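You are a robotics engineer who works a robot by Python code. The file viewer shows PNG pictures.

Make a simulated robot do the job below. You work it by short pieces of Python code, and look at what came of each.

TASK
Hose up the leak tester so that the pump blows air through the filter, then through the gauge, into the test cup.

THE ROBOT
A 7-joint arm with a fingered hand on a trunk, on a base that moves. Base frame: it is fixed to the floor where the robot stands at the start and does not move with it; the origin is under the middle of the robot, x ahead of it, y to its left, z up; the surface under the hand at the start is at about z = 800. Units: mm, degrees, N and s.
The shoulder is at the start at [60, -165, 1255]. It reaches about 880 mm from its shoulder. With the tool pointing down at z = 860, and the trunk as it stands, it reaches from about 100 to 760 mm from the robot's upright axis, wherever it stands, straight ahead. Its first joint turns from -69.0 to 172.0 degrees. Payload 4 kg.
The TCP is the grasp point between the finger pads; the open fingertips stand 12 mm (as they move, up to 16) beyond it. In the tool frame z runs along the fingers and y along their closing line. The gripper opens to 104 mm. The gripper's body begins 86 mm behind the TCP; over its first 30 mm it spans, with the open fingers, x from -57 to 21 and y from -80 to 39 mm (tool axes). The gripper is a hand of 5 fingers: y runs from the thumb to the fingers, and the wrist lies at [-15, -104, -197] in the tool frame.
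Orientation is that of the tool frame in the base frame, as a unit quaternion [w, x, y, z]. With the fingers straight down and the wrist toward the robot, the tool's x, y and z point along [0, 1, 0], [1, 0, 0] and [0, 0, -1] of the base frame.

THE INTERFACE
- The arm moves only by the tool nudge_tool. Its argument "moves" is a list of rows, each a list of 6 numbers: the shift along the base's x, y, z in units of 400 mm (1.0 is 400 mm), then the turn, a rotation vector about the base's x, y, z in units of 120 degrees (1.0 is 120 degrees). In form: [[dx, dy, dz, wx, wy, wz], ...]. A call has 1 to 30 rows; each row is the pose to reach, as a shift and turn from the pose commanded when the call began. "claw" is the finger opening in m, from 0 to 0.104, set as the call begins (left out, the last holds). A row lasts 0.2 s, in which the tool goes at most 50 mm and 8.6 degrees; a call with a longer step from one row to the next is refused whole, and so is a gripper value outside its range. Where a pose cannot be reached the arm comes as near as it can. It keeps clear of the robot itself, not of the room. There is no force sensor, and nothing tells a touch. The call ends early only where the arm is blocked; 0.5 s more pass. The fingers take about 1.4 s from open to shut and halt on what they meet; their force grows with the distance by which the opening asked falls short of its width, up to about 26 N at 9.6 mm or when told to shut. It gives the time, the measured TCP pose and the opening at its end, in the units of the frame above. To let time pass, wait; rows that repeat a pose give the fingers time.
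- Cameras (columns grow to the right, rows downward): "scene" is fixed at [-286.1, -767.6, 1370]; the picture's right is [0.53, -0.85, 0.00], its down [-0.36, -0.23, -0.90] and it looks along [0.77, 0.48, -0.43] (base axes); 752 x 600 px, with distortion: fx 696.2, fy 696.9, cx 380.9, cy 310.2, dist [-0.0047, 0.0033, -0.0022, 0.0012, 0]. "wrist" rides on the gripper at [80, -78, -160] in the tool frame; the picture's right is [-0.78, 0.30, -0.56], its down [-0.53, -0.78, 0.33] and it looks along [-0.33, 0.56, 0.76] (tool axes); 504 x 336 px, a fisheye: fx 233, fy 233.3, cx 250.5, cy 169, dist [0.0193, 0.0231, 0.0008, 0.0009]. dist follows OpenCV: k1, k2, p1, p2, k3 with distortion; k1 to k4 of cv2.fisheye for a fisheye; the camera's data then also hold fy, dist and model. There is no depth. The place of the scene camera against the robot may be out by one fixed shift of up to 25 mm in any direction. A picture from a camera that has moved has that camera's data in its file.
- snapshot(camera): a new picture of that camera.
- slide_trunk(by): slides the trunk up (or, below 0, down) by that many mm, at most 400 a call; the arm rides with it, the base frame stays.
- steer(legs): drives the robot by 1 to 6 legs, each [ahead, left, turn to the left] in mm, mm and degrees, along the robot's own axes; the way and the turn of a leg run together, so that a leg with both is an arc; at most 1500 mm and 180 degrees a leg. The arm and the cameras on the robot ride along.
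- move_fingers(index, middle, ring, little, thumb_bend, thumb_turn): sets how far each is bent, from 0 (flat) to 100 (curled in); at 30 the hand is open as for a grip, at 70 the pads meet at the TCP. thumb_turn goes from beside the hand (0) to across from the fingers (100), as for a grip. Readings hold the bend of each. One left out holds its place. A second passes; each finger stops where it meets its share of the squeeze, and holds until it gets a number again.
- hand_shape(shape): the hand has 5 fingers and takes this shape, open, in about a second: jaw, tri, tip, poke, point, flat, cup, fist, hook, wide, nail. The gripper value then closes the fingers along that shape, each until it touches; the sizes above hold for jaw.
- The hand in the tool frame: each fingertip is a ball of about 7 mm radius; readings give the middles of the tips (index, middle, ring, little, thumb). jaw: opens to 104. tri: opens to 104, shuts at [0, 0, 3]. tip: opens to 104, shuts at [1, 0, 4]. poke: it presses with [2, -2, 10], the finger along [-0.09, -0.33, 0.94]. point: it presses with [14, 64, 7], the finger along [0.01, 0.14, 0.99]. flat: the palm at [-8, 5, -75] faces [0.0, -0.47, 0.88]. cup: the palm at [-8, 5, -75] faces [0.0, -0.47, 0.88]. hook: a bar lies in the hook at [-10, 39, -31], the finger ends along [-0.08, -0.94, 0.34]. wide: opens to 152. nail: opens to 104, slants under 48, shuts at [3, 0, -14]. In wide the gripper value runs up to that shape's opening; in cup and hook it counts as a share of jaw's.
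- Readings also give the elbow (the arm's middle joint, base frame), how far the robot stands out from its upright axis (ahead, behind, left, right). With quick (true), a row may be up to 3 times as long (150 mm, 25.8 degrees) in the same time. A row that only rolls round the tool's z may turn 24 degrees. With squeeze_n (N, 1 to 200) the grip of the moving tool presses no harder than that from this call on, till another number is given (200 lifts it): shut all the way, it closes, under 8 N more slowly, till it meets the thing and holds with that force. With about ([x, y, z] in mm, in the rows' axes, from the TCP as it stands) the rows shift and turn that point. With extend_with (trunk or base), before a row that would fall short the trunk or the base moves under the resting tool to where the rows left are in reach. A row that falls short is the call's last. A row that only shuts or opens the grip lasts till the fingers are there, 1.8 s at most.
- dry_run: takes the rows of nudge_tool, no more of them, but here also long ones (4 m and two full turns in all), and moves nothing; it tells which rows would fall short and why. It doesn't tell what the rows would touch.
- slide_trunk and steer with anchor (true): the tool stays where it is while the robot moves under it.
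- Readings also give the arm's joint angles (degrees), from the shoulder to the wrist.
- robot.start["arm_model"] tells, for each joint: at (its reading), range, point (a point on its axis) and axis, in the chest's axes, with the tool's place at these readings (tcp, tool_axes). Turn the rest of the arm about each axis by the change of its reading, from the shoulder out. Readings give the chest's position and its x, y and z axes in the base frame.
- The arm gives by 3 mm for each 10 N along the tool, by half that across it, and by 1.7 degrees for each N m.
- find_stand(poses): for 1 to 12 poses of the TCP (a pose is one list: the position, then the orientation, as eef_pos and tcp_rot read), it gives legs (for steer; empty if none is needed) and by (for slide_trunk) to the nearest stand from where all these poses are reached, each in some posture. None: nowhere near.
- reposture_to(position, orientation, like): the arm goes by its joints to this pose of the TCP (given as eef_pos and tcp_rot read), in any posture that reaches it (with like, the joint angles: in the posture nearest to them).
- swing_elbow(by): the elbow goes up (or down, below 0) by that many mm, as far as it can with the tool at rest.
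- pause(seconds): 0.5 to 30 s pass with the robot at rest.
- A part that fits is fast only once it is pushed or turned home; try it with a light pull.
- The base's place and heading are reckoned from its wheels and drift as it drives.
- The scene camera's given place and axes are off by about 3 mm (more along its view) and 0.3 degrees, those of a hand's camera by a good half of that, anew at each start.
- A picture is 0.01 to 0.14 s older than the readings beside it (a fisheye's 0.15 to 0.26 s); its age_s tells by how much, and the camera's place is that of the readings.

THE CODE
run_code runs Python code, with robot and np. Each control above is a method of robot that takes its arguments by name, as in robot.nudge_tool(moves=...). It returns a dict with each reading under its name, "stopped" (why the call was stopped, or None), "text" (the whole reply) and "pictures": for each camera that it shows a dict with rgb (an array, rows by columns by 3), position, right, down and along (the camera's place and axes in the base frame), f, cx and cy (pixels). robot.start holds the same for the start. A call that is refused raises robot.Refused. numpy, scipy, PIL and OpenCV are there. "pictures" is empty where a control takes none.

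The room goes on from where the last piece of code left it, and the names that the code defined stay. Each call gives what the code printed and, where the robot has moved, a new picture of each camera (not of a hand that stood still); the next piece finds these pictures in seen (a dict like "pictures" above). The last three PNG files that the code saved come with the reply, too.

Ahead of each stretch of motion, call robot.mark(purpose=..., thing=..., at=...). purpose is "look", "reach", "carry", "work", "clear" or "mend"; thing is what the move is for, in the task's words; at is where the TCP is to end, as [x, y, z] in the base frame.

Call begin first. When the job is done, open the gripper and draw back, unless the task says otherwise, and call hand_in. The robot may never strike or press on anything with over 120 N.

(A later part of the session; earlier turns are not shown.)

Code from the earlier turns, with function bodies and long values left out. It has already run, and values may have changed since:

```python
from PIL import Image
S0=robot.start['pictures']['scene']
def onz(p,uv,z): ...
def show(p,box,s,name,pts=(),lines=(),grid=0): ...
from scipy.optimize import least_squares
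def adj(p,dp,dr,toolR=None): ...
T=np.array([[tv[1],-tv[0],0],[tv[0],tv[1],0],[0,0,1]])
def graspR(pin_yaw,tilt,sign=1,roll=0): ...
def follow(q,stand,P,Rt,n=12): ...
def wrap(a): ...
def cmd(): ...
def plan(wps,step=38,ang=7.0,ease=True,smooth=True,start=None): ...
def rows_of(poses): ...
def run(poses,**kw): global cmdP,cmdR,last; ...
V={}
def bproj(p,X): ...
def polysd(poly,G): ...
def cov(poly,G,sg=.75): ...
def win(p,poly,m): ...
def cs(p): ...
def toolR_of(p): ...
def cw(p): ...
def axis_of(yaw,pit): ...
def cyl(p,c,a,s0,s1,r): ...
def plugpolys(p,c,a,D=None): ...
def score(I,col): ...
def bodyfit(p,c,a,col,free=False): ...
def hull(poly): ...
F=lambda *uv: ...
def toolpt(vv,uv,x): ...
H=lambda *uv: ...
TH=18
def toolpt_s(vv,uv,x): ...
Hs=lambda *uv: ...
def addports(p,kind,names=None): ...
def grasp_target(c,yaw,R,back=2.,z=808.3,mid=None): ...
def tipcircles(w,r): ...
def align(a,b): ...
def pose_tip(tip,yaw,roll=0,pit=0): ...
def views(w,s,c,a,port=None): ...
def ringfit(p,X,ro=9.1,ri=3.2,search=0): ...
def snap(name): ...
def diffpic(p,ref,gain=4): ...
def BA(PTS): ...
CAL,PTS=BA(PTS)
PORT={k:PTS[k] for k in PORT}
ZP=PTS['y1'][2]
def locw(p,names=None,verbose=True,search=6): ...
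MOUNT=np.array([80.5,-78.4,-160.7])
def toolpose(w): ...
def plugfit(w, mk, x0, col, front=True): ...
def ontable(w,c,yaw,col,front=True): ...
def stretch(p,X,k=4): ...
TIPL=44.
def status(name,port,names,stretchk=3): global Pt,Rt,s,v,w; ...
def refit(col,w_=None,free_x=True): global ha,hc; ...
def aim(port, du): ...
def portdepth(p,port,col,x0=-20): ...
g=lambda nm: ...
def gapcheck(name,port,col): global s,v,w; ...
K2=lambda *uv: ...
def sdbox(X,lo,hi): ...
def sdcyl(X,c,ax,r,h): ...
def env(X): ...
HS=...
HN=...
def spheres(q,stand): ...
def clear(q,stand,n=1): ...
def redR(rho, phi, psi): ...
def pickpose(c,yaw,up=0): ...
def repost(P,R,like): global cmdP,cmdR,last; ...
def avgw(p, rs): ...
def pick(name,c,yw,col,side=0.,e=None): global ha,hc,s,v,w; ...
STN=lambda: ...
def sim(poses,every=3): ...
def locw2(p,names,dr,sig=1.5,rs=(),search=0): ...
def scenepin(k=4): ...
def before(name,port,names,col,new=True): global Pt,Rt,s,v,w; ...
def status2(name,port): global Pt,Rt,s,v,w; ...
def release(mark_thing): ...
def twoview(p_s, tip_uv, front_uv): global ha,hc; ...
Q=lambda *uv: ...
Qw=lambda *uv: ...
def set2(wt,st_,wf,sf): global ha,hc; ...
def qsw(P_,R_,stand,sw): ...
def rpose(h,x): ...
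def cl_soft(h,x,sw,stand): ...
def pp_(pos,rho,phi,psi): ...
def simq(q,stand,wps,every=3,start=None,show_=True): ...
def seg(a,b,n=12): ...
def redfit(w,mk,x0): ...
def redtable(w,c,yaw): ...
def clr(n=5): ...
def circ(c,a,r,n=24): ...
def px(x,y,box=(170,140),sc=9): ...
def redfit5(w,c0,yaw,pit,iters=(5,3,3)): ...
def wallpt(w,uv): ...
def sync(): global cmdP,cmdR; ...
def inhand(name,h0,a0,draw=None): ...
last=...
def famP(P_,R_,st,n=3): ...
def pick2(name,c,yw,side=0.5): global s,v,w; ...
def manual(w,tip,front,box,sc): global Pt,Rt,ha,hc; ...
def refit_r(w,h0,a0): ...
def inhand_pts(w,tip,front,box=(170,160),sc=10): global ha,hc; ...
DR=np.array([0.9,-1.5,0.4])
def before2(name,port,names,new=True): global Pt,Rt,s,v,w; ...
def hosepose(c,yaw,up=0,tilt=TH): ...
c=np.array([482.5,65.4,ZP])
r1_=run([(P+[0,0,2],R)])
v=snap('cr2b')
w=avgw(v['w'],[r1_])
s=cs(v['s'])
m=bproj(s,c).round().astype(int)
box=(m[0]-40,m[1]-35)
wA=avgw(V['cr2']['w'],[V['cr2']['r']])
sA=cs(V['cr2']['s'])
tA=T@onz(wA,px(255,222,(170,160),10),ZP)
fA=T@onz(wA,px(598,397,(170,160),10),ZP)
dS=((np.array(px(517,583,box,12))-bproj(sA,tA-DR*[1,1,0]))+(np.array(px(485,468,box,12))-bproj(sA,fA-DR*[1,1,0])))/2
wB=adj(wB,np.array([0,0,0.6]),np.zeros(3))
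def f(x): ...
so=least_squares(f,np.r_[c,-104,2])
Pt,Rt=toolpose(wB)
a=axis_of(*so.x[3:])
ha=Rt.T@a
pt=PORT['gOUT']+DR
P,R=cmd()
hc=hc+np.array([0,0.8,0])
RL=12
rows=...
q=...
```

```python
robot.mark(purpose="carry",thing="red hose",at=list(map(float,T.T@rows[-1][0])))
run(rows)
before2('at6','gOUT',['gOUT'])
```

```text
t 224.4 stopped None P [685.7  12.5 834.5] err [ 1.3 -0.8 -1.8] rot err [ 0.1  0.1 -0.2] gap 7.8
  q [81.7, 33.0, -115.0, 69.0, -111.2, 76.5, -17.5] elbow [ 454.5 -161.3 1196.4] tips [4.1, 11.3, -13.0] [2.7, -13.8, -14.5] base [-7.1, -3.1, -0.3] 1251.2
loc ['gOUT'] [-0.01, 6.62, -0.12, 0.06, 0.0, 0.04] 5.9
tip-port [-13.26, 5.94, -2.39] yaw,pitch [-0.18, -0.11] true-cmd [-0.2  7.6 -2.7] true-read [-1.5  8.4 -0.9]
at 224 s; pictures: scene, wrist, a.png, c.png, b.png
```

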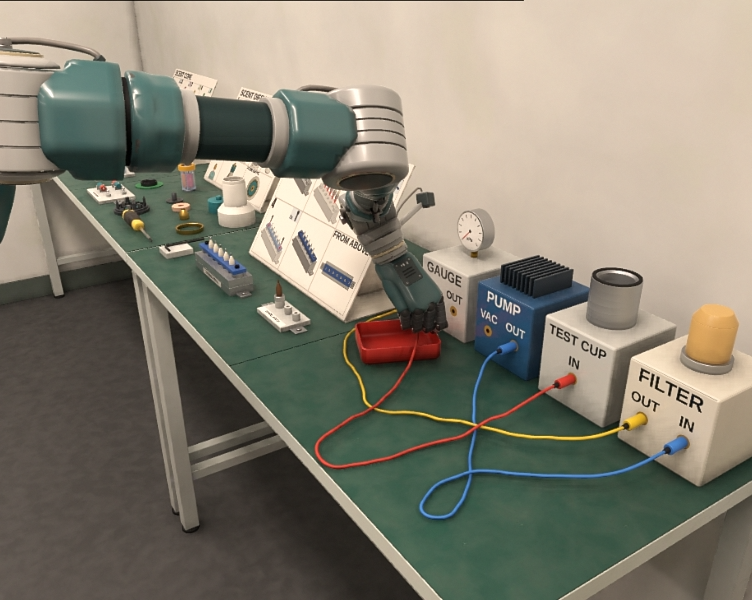

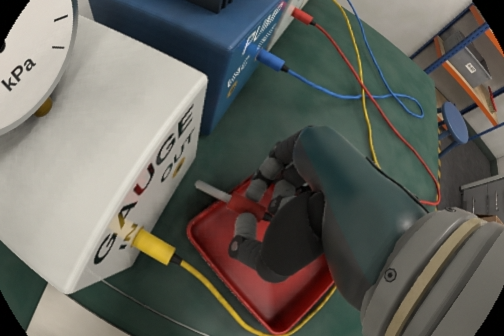

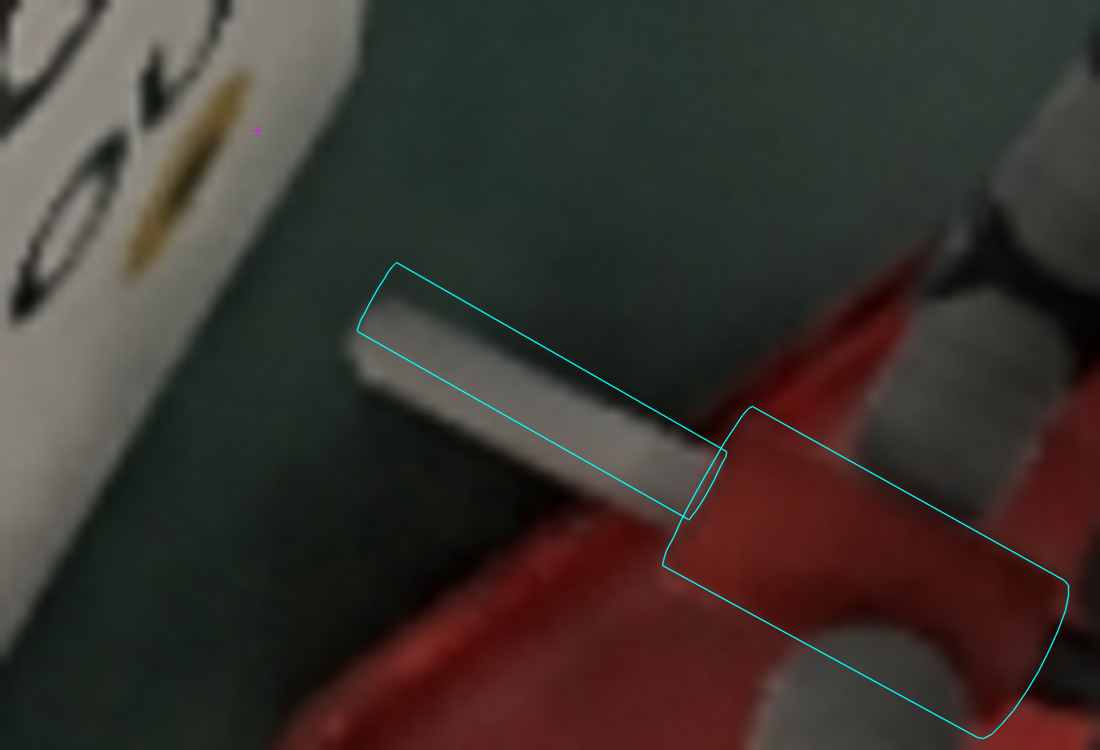

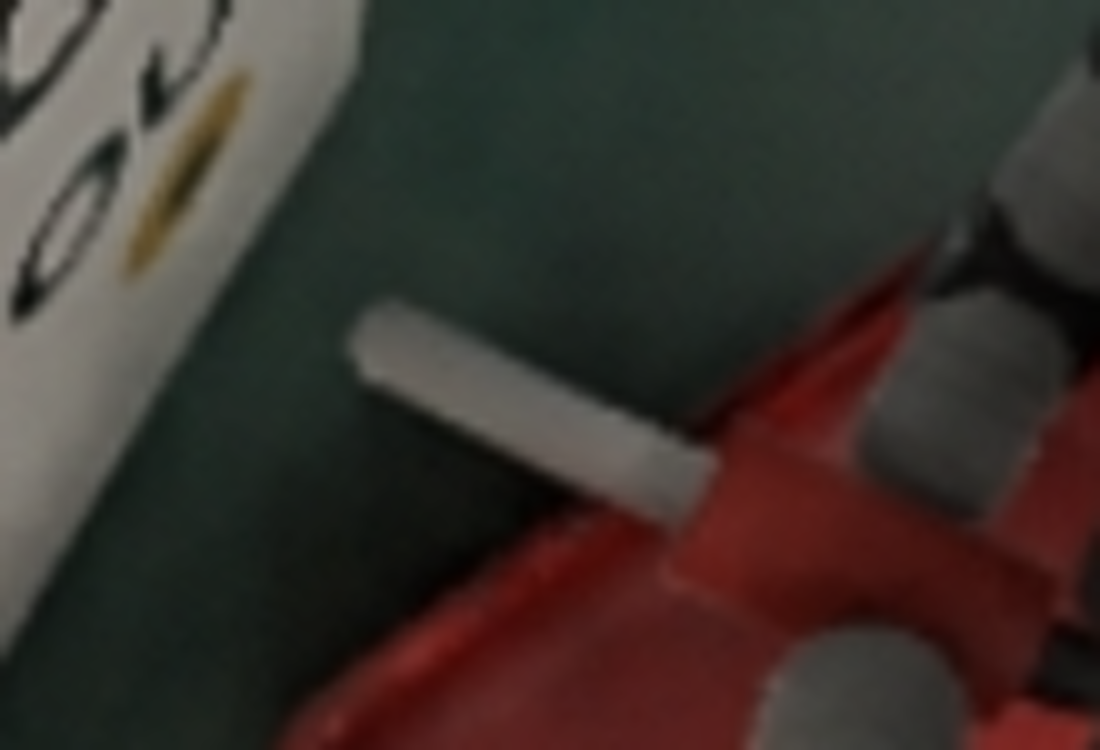

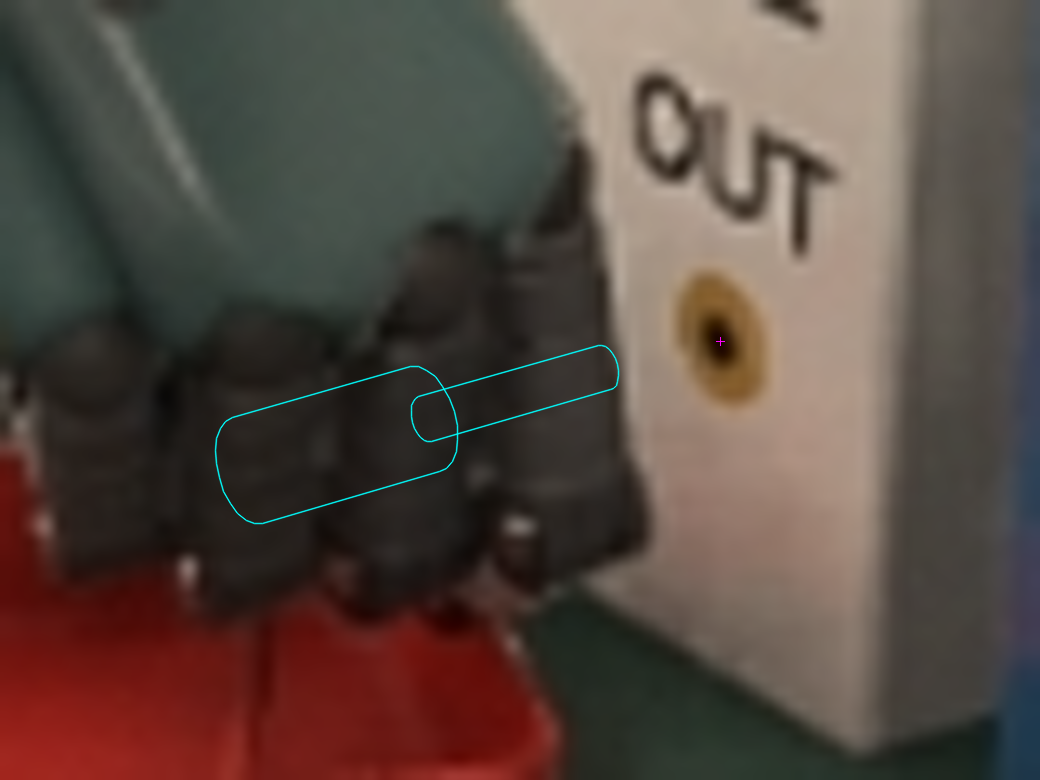

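```python
def locm(p,obs,dr,sig=1.5,rs=()):
    w=avgw(p,list(rs)); w=adj(w,-T.T@dr,np.zeros(3))
    f=lambda x:np.r_[np.concatenate([(bproj(adj(w,T.T@x[:3],T.T@x[3:]),X)-o)/.2 for X,o in obs]),x[:3]/[sig,sig,.6],x[3:]/[.12,.12,.25]]
    so=least_squares(f,np.zeros(6),loss='soft_l1',f_scale=2); print('loc',so.x.round(2).tolist(),round(so.cost,1))
    return adj(w,T.T@so.x[:3],T.T@so.x[3:])
w=locm(v['w'],[(PORT['gOUT'],np.array(px(187,177,(160,150),10)))],DR,rs=[last])
print(ringfit(w,PORT['gOUT']),px(187,177,(160,150),10))
hc_b,ha_b=hc.copy(),ha.copy()
inhand_pts(w,(358,331),(697,495),(160,150),10)
Pt,Rt=toolpose(w); a=Rt@ha
print('tip-port',(Pt+Rt@(hc+ha*TIPL)-PORT['gOUT']).round(2).tolist(),'yaw,pitch',np.degrees([np.arctan2(a[1],a[0]),np.arcsin(a[2])]).round(2).tolist(),'true-cmd',Pt-cmd()[0])
scenepin(3)
q=dict(w); q['rgb']=np.clip(w['rgb'].astype(float)*1.8,0,255).astype(np.uint8); show(q,(185,170,285,235),11,'a.png')
```

```text
loc [-2.48, 0.83, -0.09, 0.02, 0.04, -0.03] 1.4
[178.2 167.5] (178.25, 167.25)
inhand [-0.1  0.  -4.4] [-0.5 -0.3  0.6  0.2] [  6.1  -2.1 -14.5] [0.968, 0.008, 0.251]
tip-port [-16.1, 3.3, -1.62] yaw,pitch [4.06, 0.79] true-cmd [-2.8  1.7 -2.6]
at 224 s; pictures: c.png, b.png, a.png
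```

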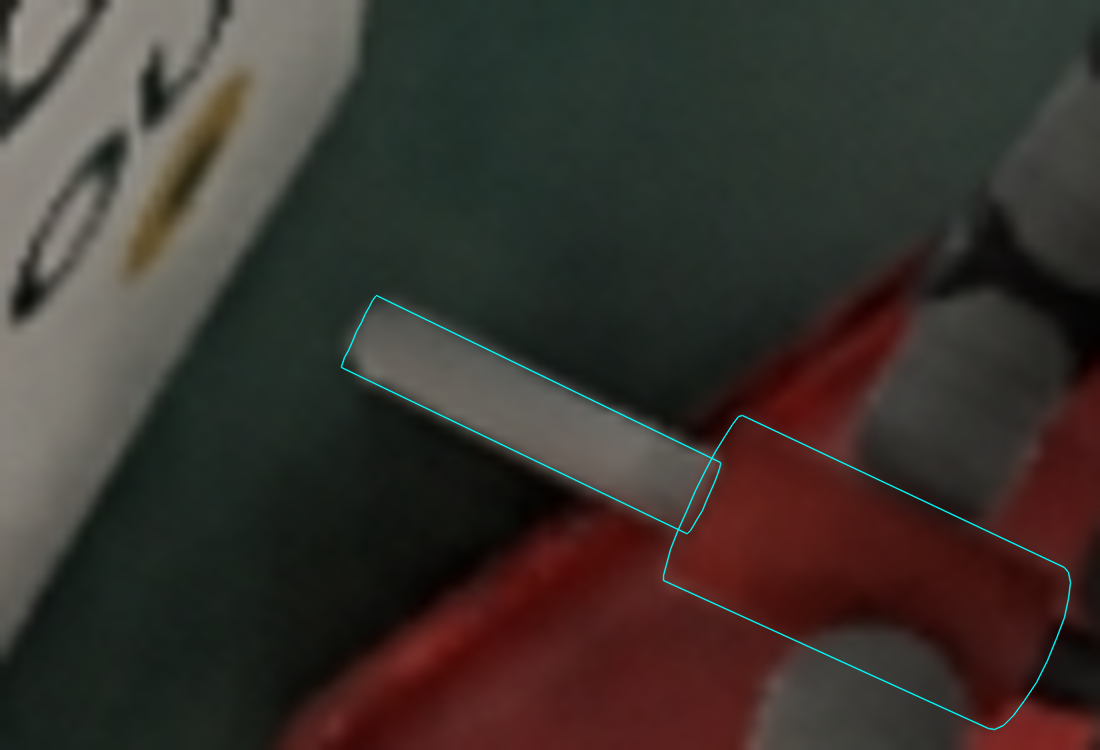

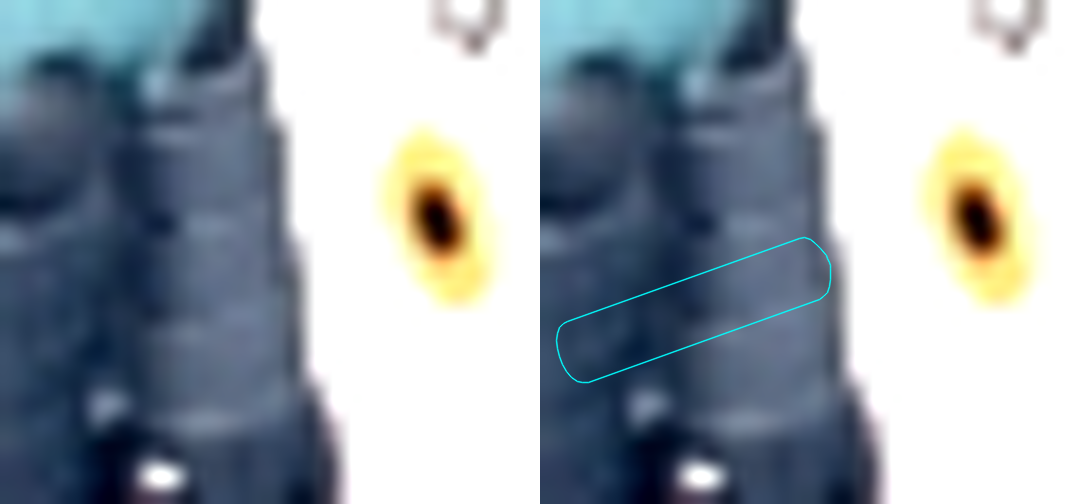

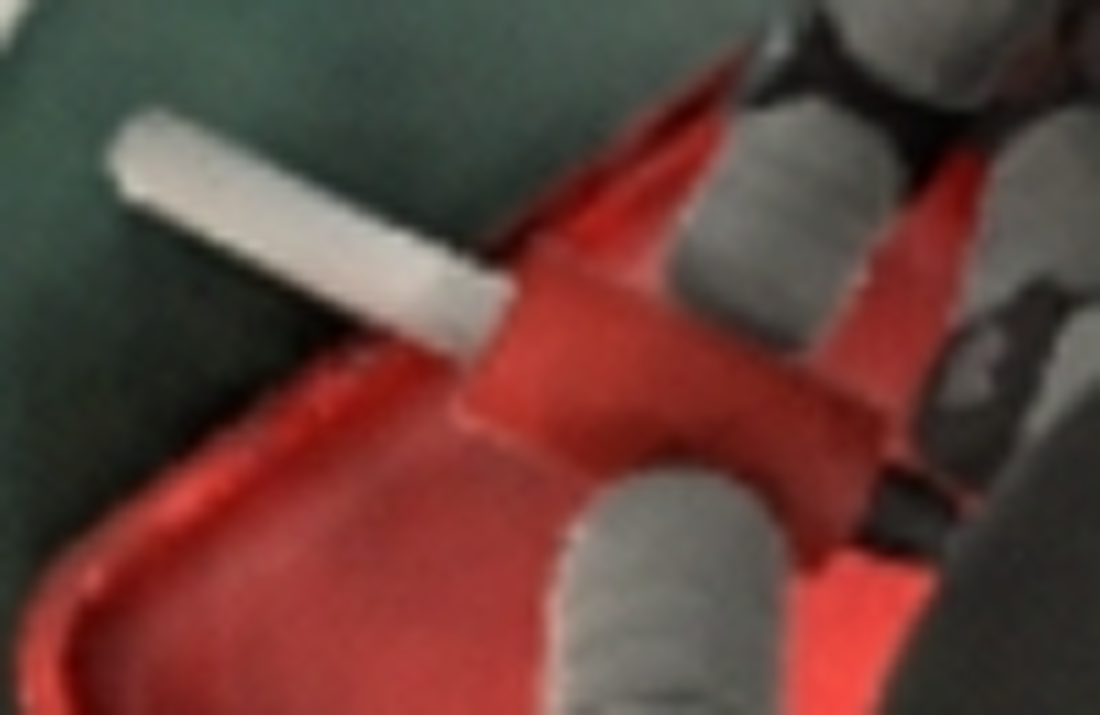

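```python
def along_ray(db,dt):
    # shift body centre and pin point along their lines of sight (tool frame)
    global hc,ha
    cam=MOUNT+CAL[6:9]; tp=hc+ha*TIPL
    b=hc+(hc-cam)/np.linalg.norm(hc-cam)*db; t=tp+(tp-cam)/np.linalg.norm(tp-cam)*dt
    hc=b; ha=(t-b)/np.linalg.norm(t-b); print(hc,ha.round(3).tolist())
along_ray(1.4,2.6)
robot.mark(purpose="work",thing="red hose plug into gauge OUT",at=list(map(float,T.T@aim('gOUT',29.5)[0])))
run([aim('gOUT',d) for d in (-9,-4)])
v=snap('at6b'); s=cs(v['s']); w=adj(avgw(v['w'],[last]),-T.T@(DR+[2,-.5,0]),np.zeros(3)); Pt,Rt=toolpose(w)
q=dict(w); q['rgb']=np.clip(w['rgb'].astype(float)*1.6,0,255).astype(np.uint8)
show(q,(160,150,270,225),10,'a.png',lines=[hull(z) for z in plugpolys(w,Pt+Rt@hc,Rt@ha)[:2]],pts=[bproj(w,PORT['gOUT'])])
m=bproj(s,PORT['gOUT']).round().astype(int); show(s,(m[0]-16,m[1]-12,m[0]+12,m[1]+14),32,'c.png',pts=[bproj(s,PORT['gOUT']),bproj(s,PORT['gOUT']+[-4,0,0])])
scenepin(3)
```

```text
[  5.6  -1.5 -13.4] [0.961, 0.02, 0.275]
t 225.2 stopped None P [697.8  12.3 839.2] err [ 0.9 -1.2 -0.6] rot err [-0.1  0.1 -0. ] gap 7.8
  q [81.5, 31.4, -114.2, 64.8, -110.1, 77.4, -16.9] elbow [ 458.  -153.2 1197.2] tips [4.1, 11.3, -13.0] [2.7, -13.8, -14.5] base [-7.1, -3.1, -0.3] 1251.2
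at 225 s; pictures: scene, wrist, a.png, c.png, b.png
```

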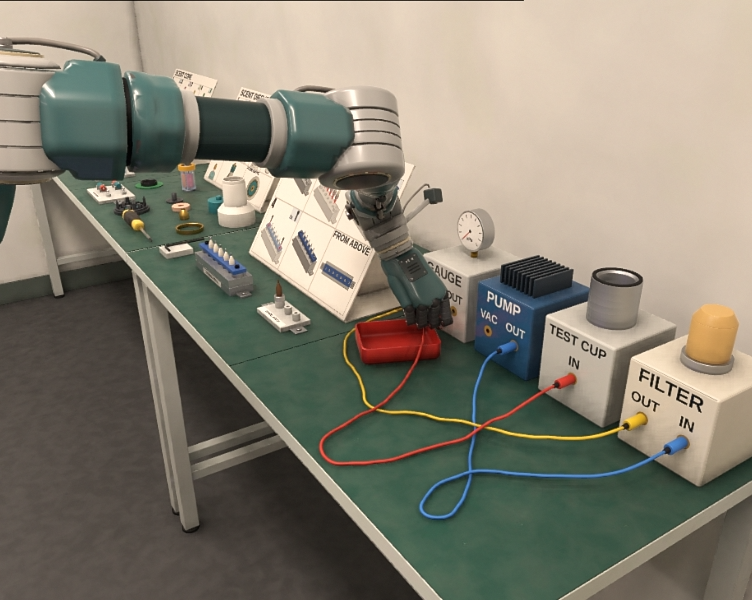

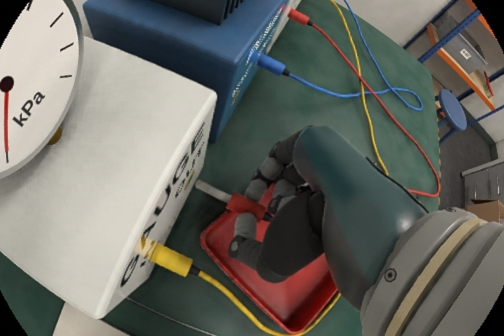

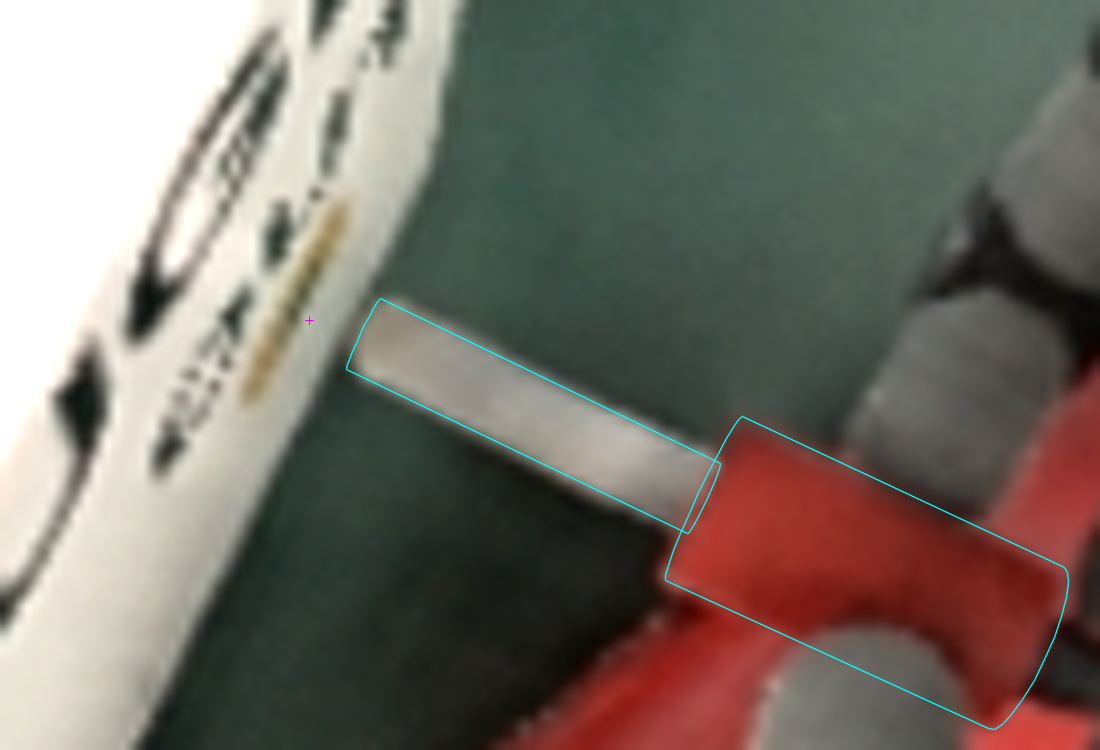

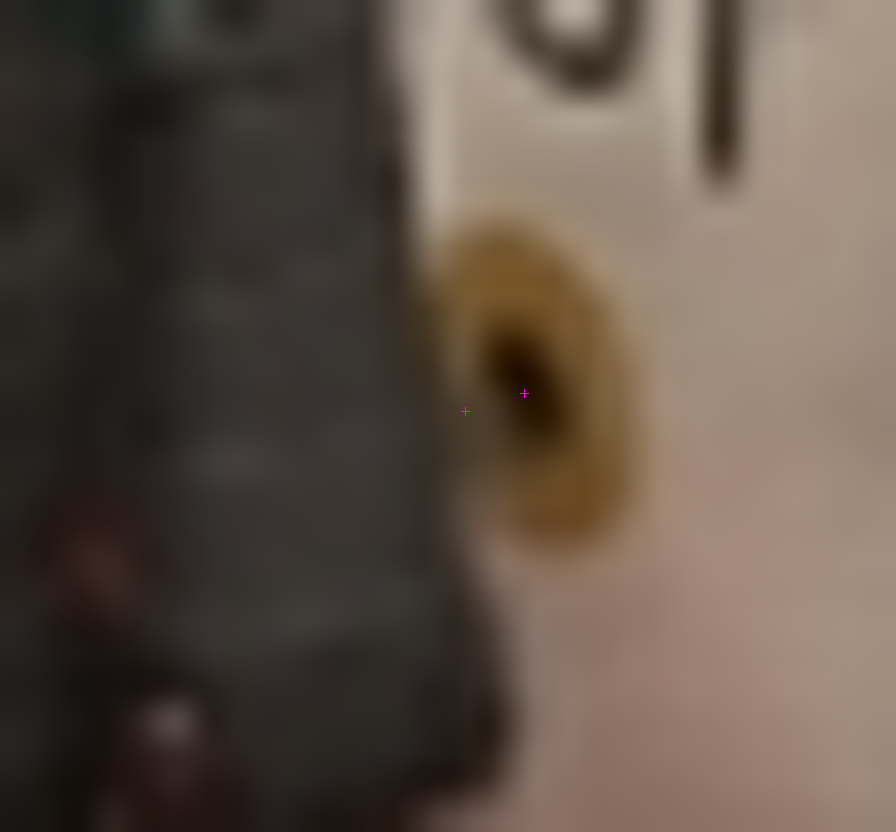

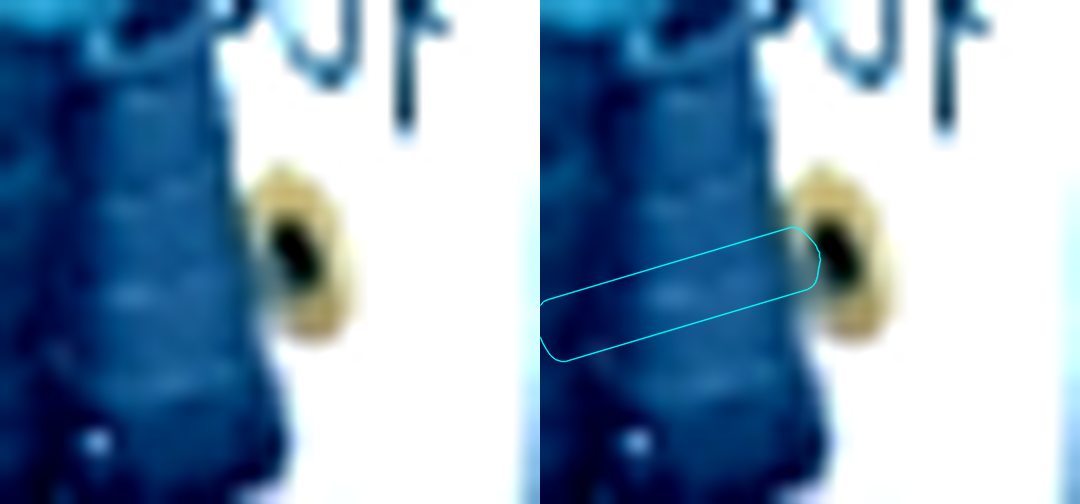

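```python
def avgscene(n=6): return np.mean([robot.snapshot(camera='scene')['pictures']['scene']['rgb'].astype(float) for _ in range(n)],0)
A=avgscene(); B=np.mean([V[k]['s']['rgb'].astype(float) for k in ('at6','cr2','cr2b','hr2','oh','dh')],0)
ref=(slice(m[1]-25,m[1]-14),slice(m[0]+10,m[0]+18)); B=B*(A[ref].mean((0,1))/B[ref].mean((0,1)))
bx=(m[0]-9,m[1]-8,m[0]+7,m[1]+9)
ratio=np.clip((A[...,0]+1)/(B[...,0]+1),0,1.5)
np.set_printoptions(linewidth=200); print(bx,bproj(s,PORT['gOUT']),bproj(s,PORT['gOUT']+[-4.5,0,0])); print((ratio[bx[1]:bx[3],bx[0]:bx[2]]*100).round().astype(int))
sat=((A[...,0]-A[...,2])/(A[...,0]+A[...,2]+1)); print((sat[bx[1]:bx[3],bx[0]:bx[2]]*100).round().astype(int))
ims=[]
ideal=bproj(s,np.r_[circ(PORT['gOUT']+[-20,0,0],[1,0,0],3),circ(PORT['gOUT']+[-7.5,0,0],[1,0,0],3),circ(PORT['gOUT']+[-5.4,0,0],[1,0,0],2.1),[PORT['gOUT']+[-4.5,0,0]]])
for I,L in ((B,()),(A,()),(A,[hull(ideal)])):
    q=dict(s); q['rgb']=np.clip(I*1.6,0,255).astype(np.uint8); show(q,bx,26,'a.png',lines=L); ims.append(np.array(Image.open('a.png')))
Image.fromarray(np.hstack(ims)).save('a.png')
w=locm(v['w'],[(PORT['gOUT'],np.array(px(297,302,(160,150),10)))],DR,rs=[last]); Pt,Rt=toolpose(w); a=Rt@ha
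print('tip-port',(Pt+Rt@(hc+ha*TIPL)-PORT['gOUT']).round(2).tolist(),'yaw,pitch',np.degrees([np.arctan2(a[1],a[0]),np.arcsin(a[2])]).round(2).tolist(),'true-cmd',Pt-cmd()[0])
```

```text
(np.int64(444), np.int64(303), np.int64(460), np.int64(320)) [452.9 310.8] [450.8 311.4]
[[ 35  34  34  33  32  46 100  94  92  92  90  90  90  91  93  91]
 [ 35  34  34  33  31  37  99  93  91  89  89  88  89  90  92  92]
 [ 36  34  34  34  31  36  92  92  89  88  87  87  87  88  91  91]
 [ 36  34  33  33  36  37  79  90  88  87  87  87  87  89  91  91]
 [ 35  34  37  37  35  35  72  88  86  86  87  86  88  89  91  91]
 [ 41  36  36  36  34  33  61  86  85  83  84  84  86  87  89  91]
 [ 40  37  36  35  35  33  55  85  84  84  83  84  86  87  90  91]
 [ 39  37  35  35  34  32  49  83  87  81  80  83  84  86  89  90]
 [ 39  38  35  34  34  32  42  66 103 113  78  82  85  88  90  90]
 [ 43  40  35  38  38  34  33  55  79 109  80  79  82  86  90  90]
 [ 50  45  38  38  37  35  32  52  66  76  76  76  81  85  89  90]
 [ 43  42  38  38  37  34  33  52  72  75  77  78  83  86  89  90]
 [ 43  43  38  38  36  34  33  51  74  75  78  79  84  86  89  91]
 [ 43  42  39  38  36  33  33  47  75  77  78  81  84  87  90  92]
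 [ 44  45  42  40  39  39  35  40  66  80  83  83  85  87  89  91]
 [ 48  50  46  42  38  36  33  33  55  82  84  84  86  88  89  90]
 [ 46  45  37  31  30  31  31  31  48  79  86  84  86  88  89  90]]
[[ 8  8  7  8 12 12  8 10 11 11 10 11 11 10 10 29]
 [ 8  8  7  8 11 16  8 11 12 12 12 11 11 11 11 16]
 [ 8  8  8  8 11 17 10 14 17 16 14 13 12 12 11 11]
 [ 8  8  8  8 10 18 15 26 36 31 20 15 13 12 11 12]
 [ 9  9  8  8 11 22 23 37 47 47 36 20 15 12 12 12]
 [ 7  8  8  8 10 23 33 37 47 48 44 32 18 14 12 12]
 [ 8  8  8  7  9 19 32 32 58 64 42 37 23 15 12 12]
 [ 8  8  8  7  8 15 28 26 72 97 47 38 28 16 13 12]
 [ 8  7  7  7  7 12 23 26 37 97 63 38 30 17 13 12]
 [ 8  8  7  7  7  9 19 25 32 57 61 41 32 18 14 13]
 [ 7  7  7  7  7  8 17 23 31 43 47 46 33 18 14 14]
 [ 8  7  7  7  7  9 15 20 29 42 48 47 31 18 14 14]
 [ 7  7  7  7  7  8 14 18 23 38 45 38 23 17 14 14]
 [ 8  7  8  8  7  8 12 16 16 21 25 21 18 16 14 14]
 [ 8  8  7  7  7  8 11 16 15 15 17 17 16 15 15 15]
 [ 7  7  7  7  7  8 10 18 16 14 15 16 16 16 15 15]
 [ 8  7  8  9  8  9 10 16 16 13 14 16 16 15 15 15]]
loc [-3.24, 1.24, -0.08, 0.03, 0.05, -0.03] 2.3
tip-port [-4.79, 0.2, 1.28] yaw,pitch [0.21, 0.07] true-cmd [-3.6  1.7 -1.4]
at 225 s; pictures: a.png
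```

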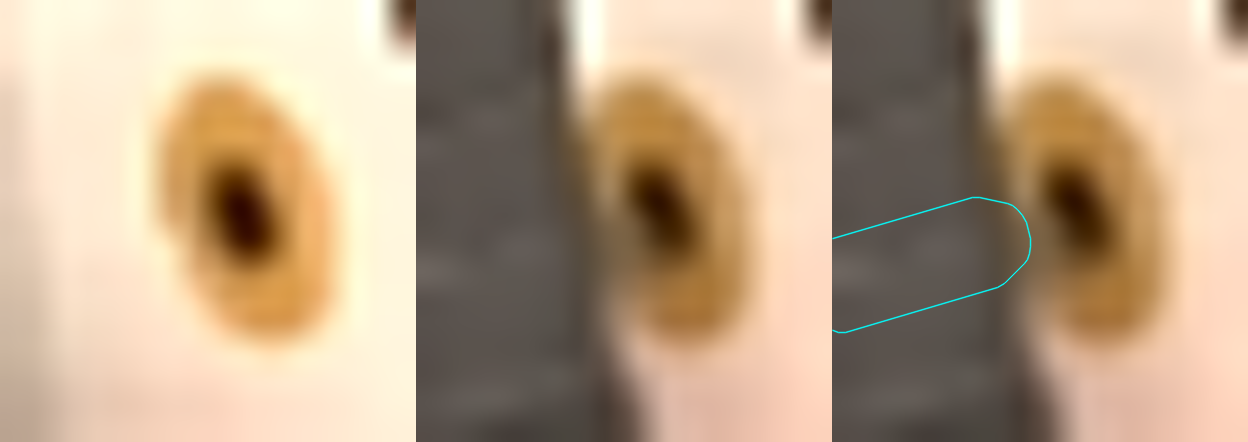

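```python
along_ray(0.2,2.4); a=Rt@ha
print('tip-port',(Pt+Rt@(hc+ha*TIPL)-PORT['gOUT']).round(2).tolist(),'yaw,pitch',np.degrees([np.arctan2(a[1],a[0]),np.arcsin(a[2])]).round(2).tolist())
rows=[aim('gOUT',d) for d in (-3.5,-1.5,1,4,8,12)]
q=sim(rows,5)
run(rows)
DRo=DR.copy(); DR=DR+[3,-1,0]
status2('in6','gOUT')
```

```text
[  5.5  -1.4 -13.2] [0.947, 0.041, 0.317]
tip-port [-4.87, -0.35, -1.03] yaw,pitch [-0.44, -2.7]
0 [699.  14. 839.] [  81.   31. -115.   63. -112.   75.  -16.] 0.0 [(12, 'tray', 'iDIP'), (39, 'gauge', 'iDIP')]
5 [714.  14. 839.] [  80.   29. -114.   58. -111.   74.  -19.] 0.0 [(17, 'tray', 'iDIP'), (24, 'gauge', 'iDIP')]
t 226.9 stopped None P [712.8  13.5 838.2] err [-1.6 -0.  -0.5] rot err [-0.2  0.   0.1] gap 8.2
  q [80.9, 30.2, -114.6, 62.2, -112.1, 75.4, -16.7] elbow [ 459.9 -146.  1193. ] tips [4.1, 11.3, -13.0] [2.0, -14.3, -15.1] base [-7.2, -3.0, -0.3] 1249.6
model tip-port [10.0, 1.0, -0.3] read-cmd [-1.6 -0.  -0.5]
at 227 s; pictures: scene, wrist, a.png
```

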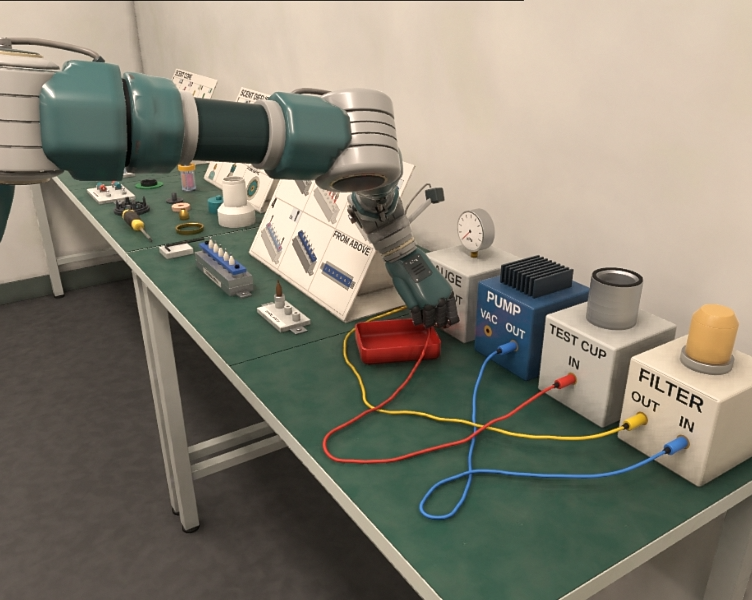

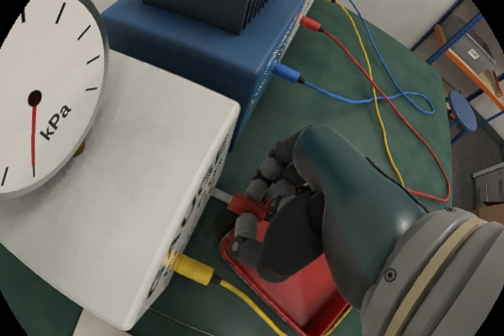

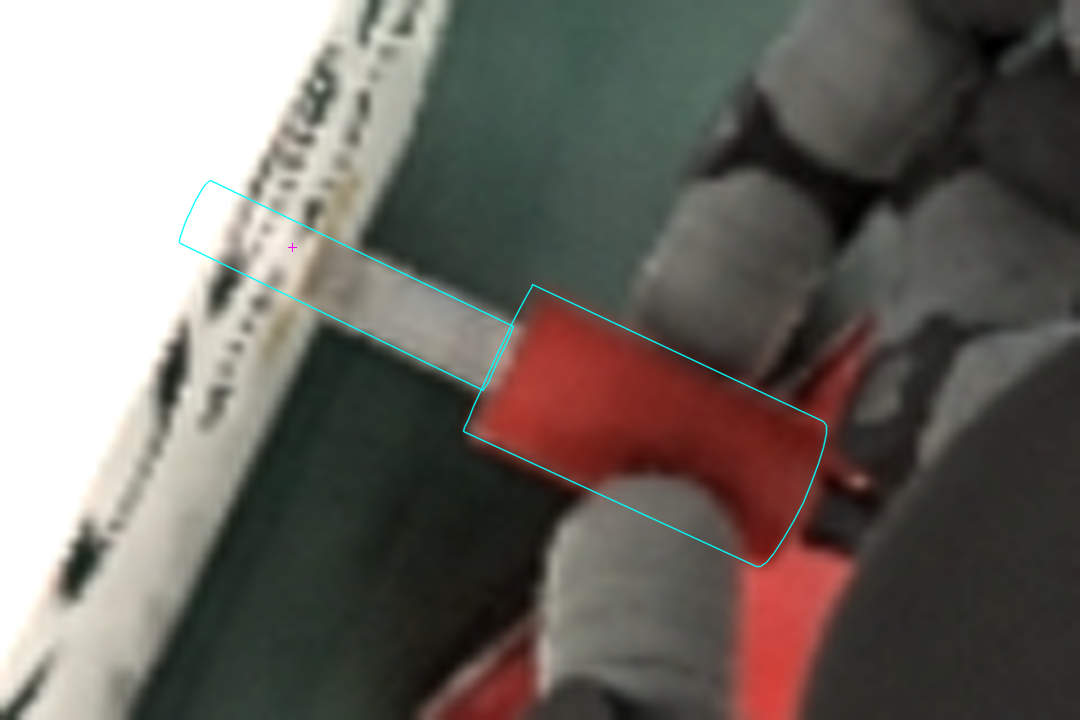

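```python
P,R=cmd()
run([(P+[d,0,0],R) for d in (1,2.5,5,9,14,19,23,26.5,29)],squeeze_n=200)
status2('home6','gOUT')
```

```text
t 229.0 stopped None P [734.3  13.4 837.4] err [-9.1 -0.2 -1.3] rot err [-0.2  0.2 -0.2] gap 6.3
  q [79.3, 26.9, -113.5, 52.5, -110.3, 73.8, -22.8] elbow [ 453.4 -127.5 1184.4] tips [3.3, 10.1, -12.9] [-0.3, -12.5, -15.2] base [-7.4, -3.0, -0.3] 1250.5
model tip-port [32.1, 0.2, -0.3] read-cmd [-9.1 -0.2 -1.3]
at 229 s; pictures: scene, wrist, a.png
```

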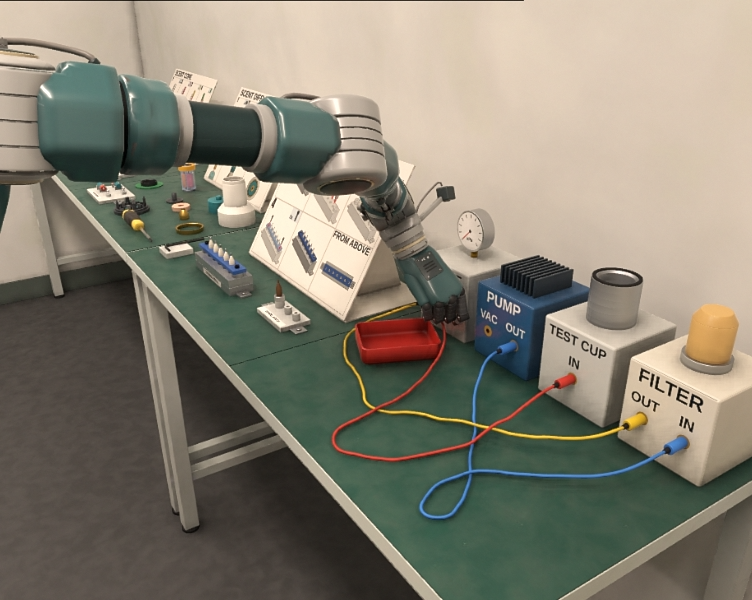

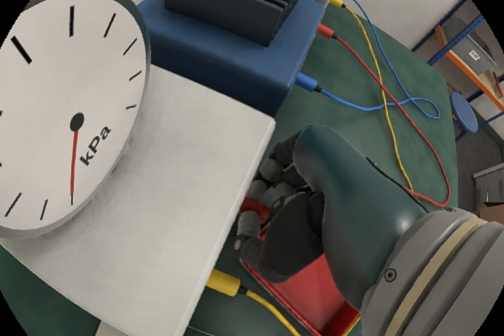

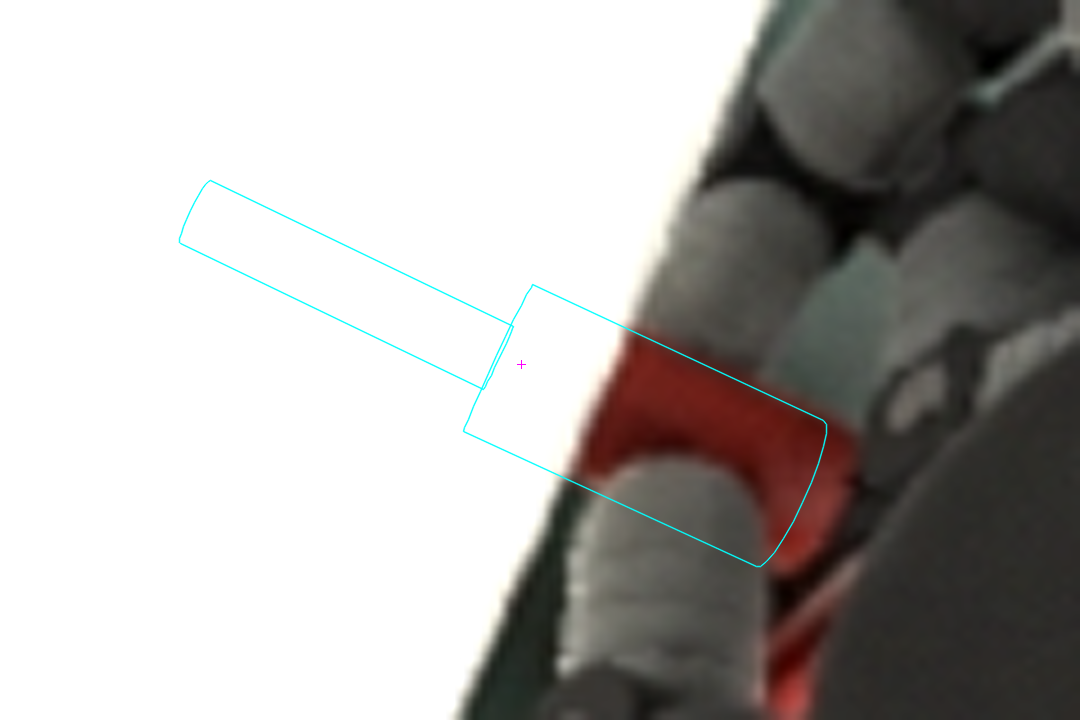

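```python
q=dict(w); q['rgb']=np.clip(w['rgb'].astype(float)*1.4,0,255).astype(np.uint8)
L=[hull(plugpolys(w,PORT[k]+[-14.5,0,0],np.array([1.,0,0]))[0]) for k in ('gIN','gOUT','pOUT')]
show(q,(195,175,305,305),8,'a.png',lines=L)
```

```text
at 229 s; pictures: a.png
```

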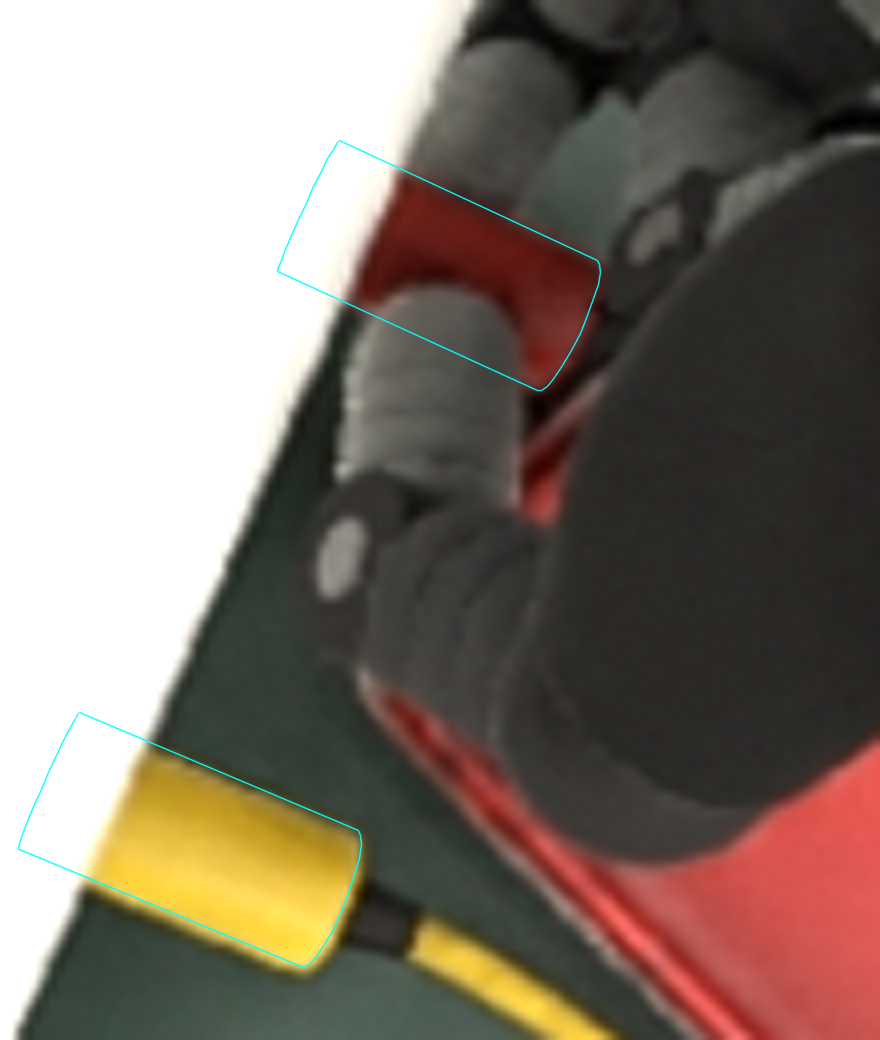

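```python
P,R=cmd(); Pend=np.array([570.,-20,1040]); Rend=graspR(0,TH,1,10)
robot.mark(purpose="clear",thing="red hose plug in gauge OUT",at=list(map(float,T.T@Pend)))
run([(P+[-4.5,0,0],R),(P+[-8,0,0],R),(P+[-9,0,0],R),(P+[-9.5,0,0],R)],claw=0.024,squeeze_n=5)
P,R=cmd()
pl=plan([(P+[-7,0,22],R),(P+[-45,0,62],R)],step=26); q=sim(pl,2)
run(pl)
v=snap('out6'); s=cs(v['s']); w=avgw(v['w'],[last])
m=bproj(s,PORT['gOUT']).round().astype(int)
show(s,(m[0]-50,m[1]-30,m[0]+30,m[1]+35),12,'b.png',lines=[hull(plugpolys(s,PORT[k]+[-14.5,0,0],np.array([1.,0,0]))[0]) for k in ('gIN','gOUT')])
```

```text
t 230.2 stopped None P [734.   13.2 837.2] err [ 0.1 -0.3 -1.5] rot err [-0.1 -0.1 -0.1] gap 26.3
  q [79.9, 28.0, -113.8, 55.3, -111.1, 74.0, -21.2] elbow [ 456.  -131.8 1188.7] tips [2.1, 20.2, -13.8] [1.6, -20.7, -15.2] base [-7.0, -3.2, -0.3] 1250.6
0 [731.  14. 849.] [  80.   28. -113.   54. -110.   74.  -23.] 0.0 [(8, 'gauge', 'iDIP'), (9, 'pump', 'iPIP')]
2 [711.  14. 884.] [  85.   32. -113.   65. -111.   79.  -19.] 0.0 [(27, 'gauge', 'iDIP'), (29, 'pump', 'iDIP')]
4 [689.  14. 901.] [  88.   35. -114.   73. -111.   82.  -15.] 0.0 [(48, 'gauge', 'iDIP'), (50, 'pump', 'iDIP')]
t 231.7 stopped None P [688.2  13.8 902.5] err [-0.6  0.2  1.8] rot err [-0.1 -0.2 -0.2] gap 25.1
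  q [90.9, 35.8, -116.5, 77.2, -109.4, 82.4, -12.4] elbow [ 459.  -175.2 1237.8] tips [2.1, 20.2, -13.8] [1.4, -20.4, -15.6] base [-7.2, -3.0, -0.3] 1239.7
at 232 s; pictures: scene, wrist, b.png
```

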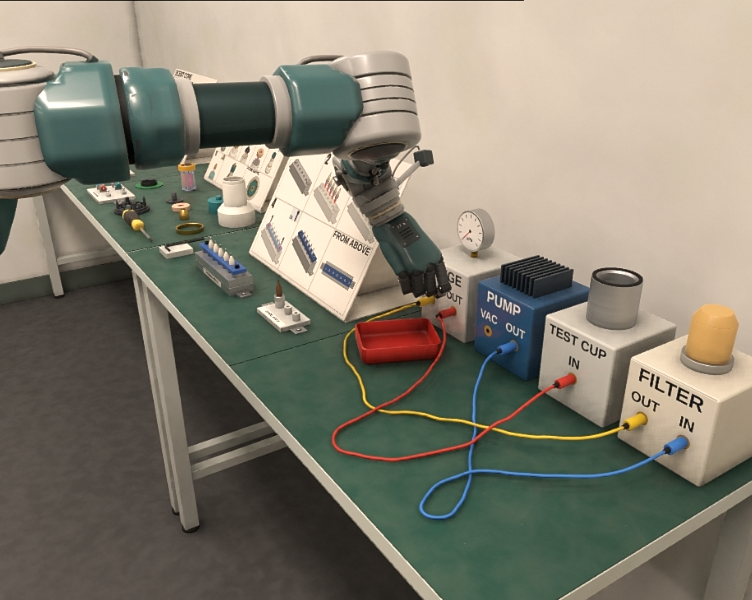

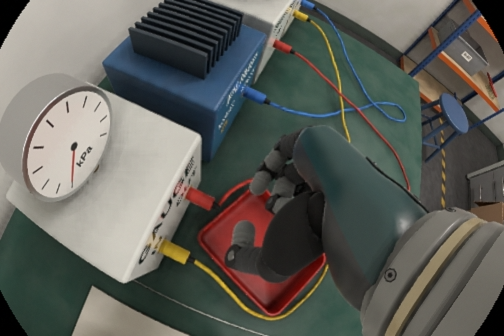

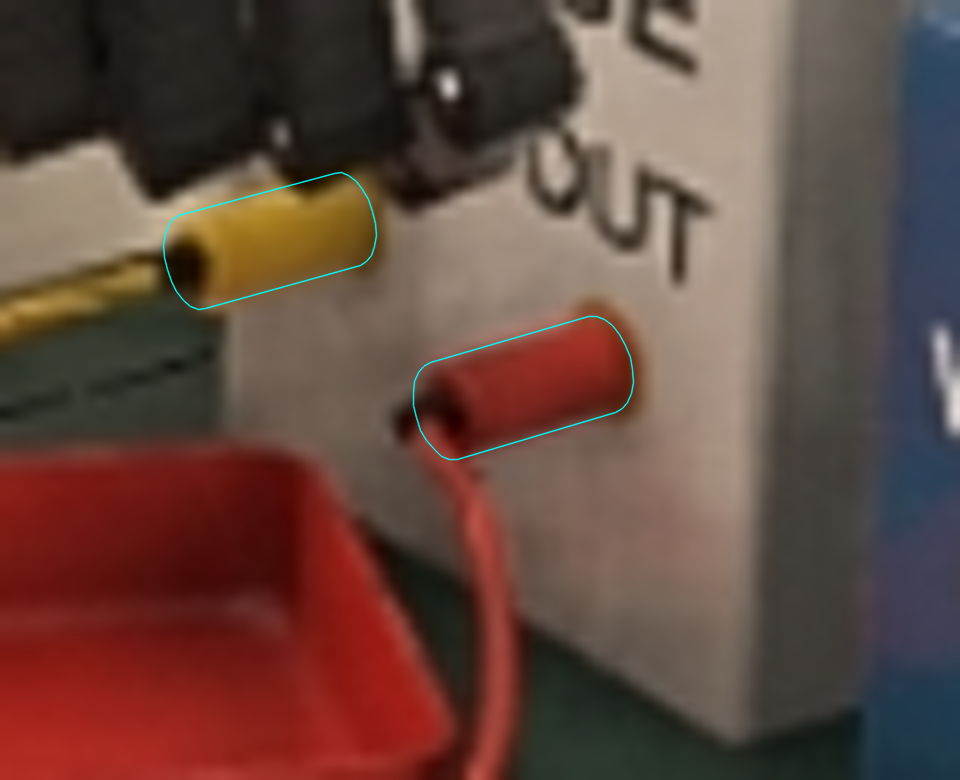

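```python
pl=plan([(Pend,graspR(0,TH+4,1,14))],step=36); q=sim(pl,3)
run(pl,claw=0.08,squeeze_n=200)
v=snap('final'); s=cs(v['s'])
A=avgscene(4); q=dict(s); q['rgb']=A.astype(np.uint8)
tiles=[]
for k in ('pOUT','fIN','fOUT','gIN','gOUT','tIN'):
    m=bproj(s,PORT[k]+[-12,0,0]).round().astype(int)
    show(q,(m[0]-22,m[1]-18,m[0]+22,m[1]+18),10,'b.png',lines=[hull(plugpolys(s,PORT[k]+[-14.5,0,0],np.array([1.,0,0]))[0])]); tiles.append(np.array(Image.open('b.png')))
Image.fromarray(np.vstack([np.hstack(tiles[:3]),np.hstack(tiles[3:])])).save('b.png')
Image.fromarray(q['rgb']).resize((1504,1200),Image.BICUBIC).save('a.png')
B=S0['rgb'].astype(float); B*=A[450:590,480:600].mean((0,1))/B[450:590,480:600].mean((0,1))
Image.fromarray(np.clip(np.abs(A-B)*3,0,255).astype(np.uint8)).resize((1128,900),Image.BICUBIC).save('c.png')
```

```text
0 [677.  10. 914.] [  92.   37. -116.   79. -109.   83.  -12.] 0.0 [(60, 'pump', 'iDIP'), (61, 'gauge', 'iDIP')]
3 [615.  -7. 987.] [ 101.   46. -115.  100. -107.   92.   -3.] 0.0 [(143, 'pump', 'iDIP'), (146, 'gauge', 'iDIP')]
6 [ 570.  -20. 1040.] [ 108.   51. -113.  112. -104.   99.    2.] 0.0 [(210, 'pump', 'iDIP'), (211, 'fins', 'iDIP')]
t 233.5 stopped None P [ 570.1  -20.3 1041.1] err [ 0.1 -0.3  1.1] rot err [-0.1 -0.1 -0. ] gap 80.4
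  q [107.2, 51.4, -112.1, 113.7, -103.9, 100.8, 4.1] elbow [ 427.9 -269.2 1306.6] tips [0.1, 47.0, 3.1] [0.3, -48.4, 2.9] base [-7.2, -3.1, -0.3] 1244.0
at 233 s; pictures: scene, wrist, b.png, a.png, c.png
```

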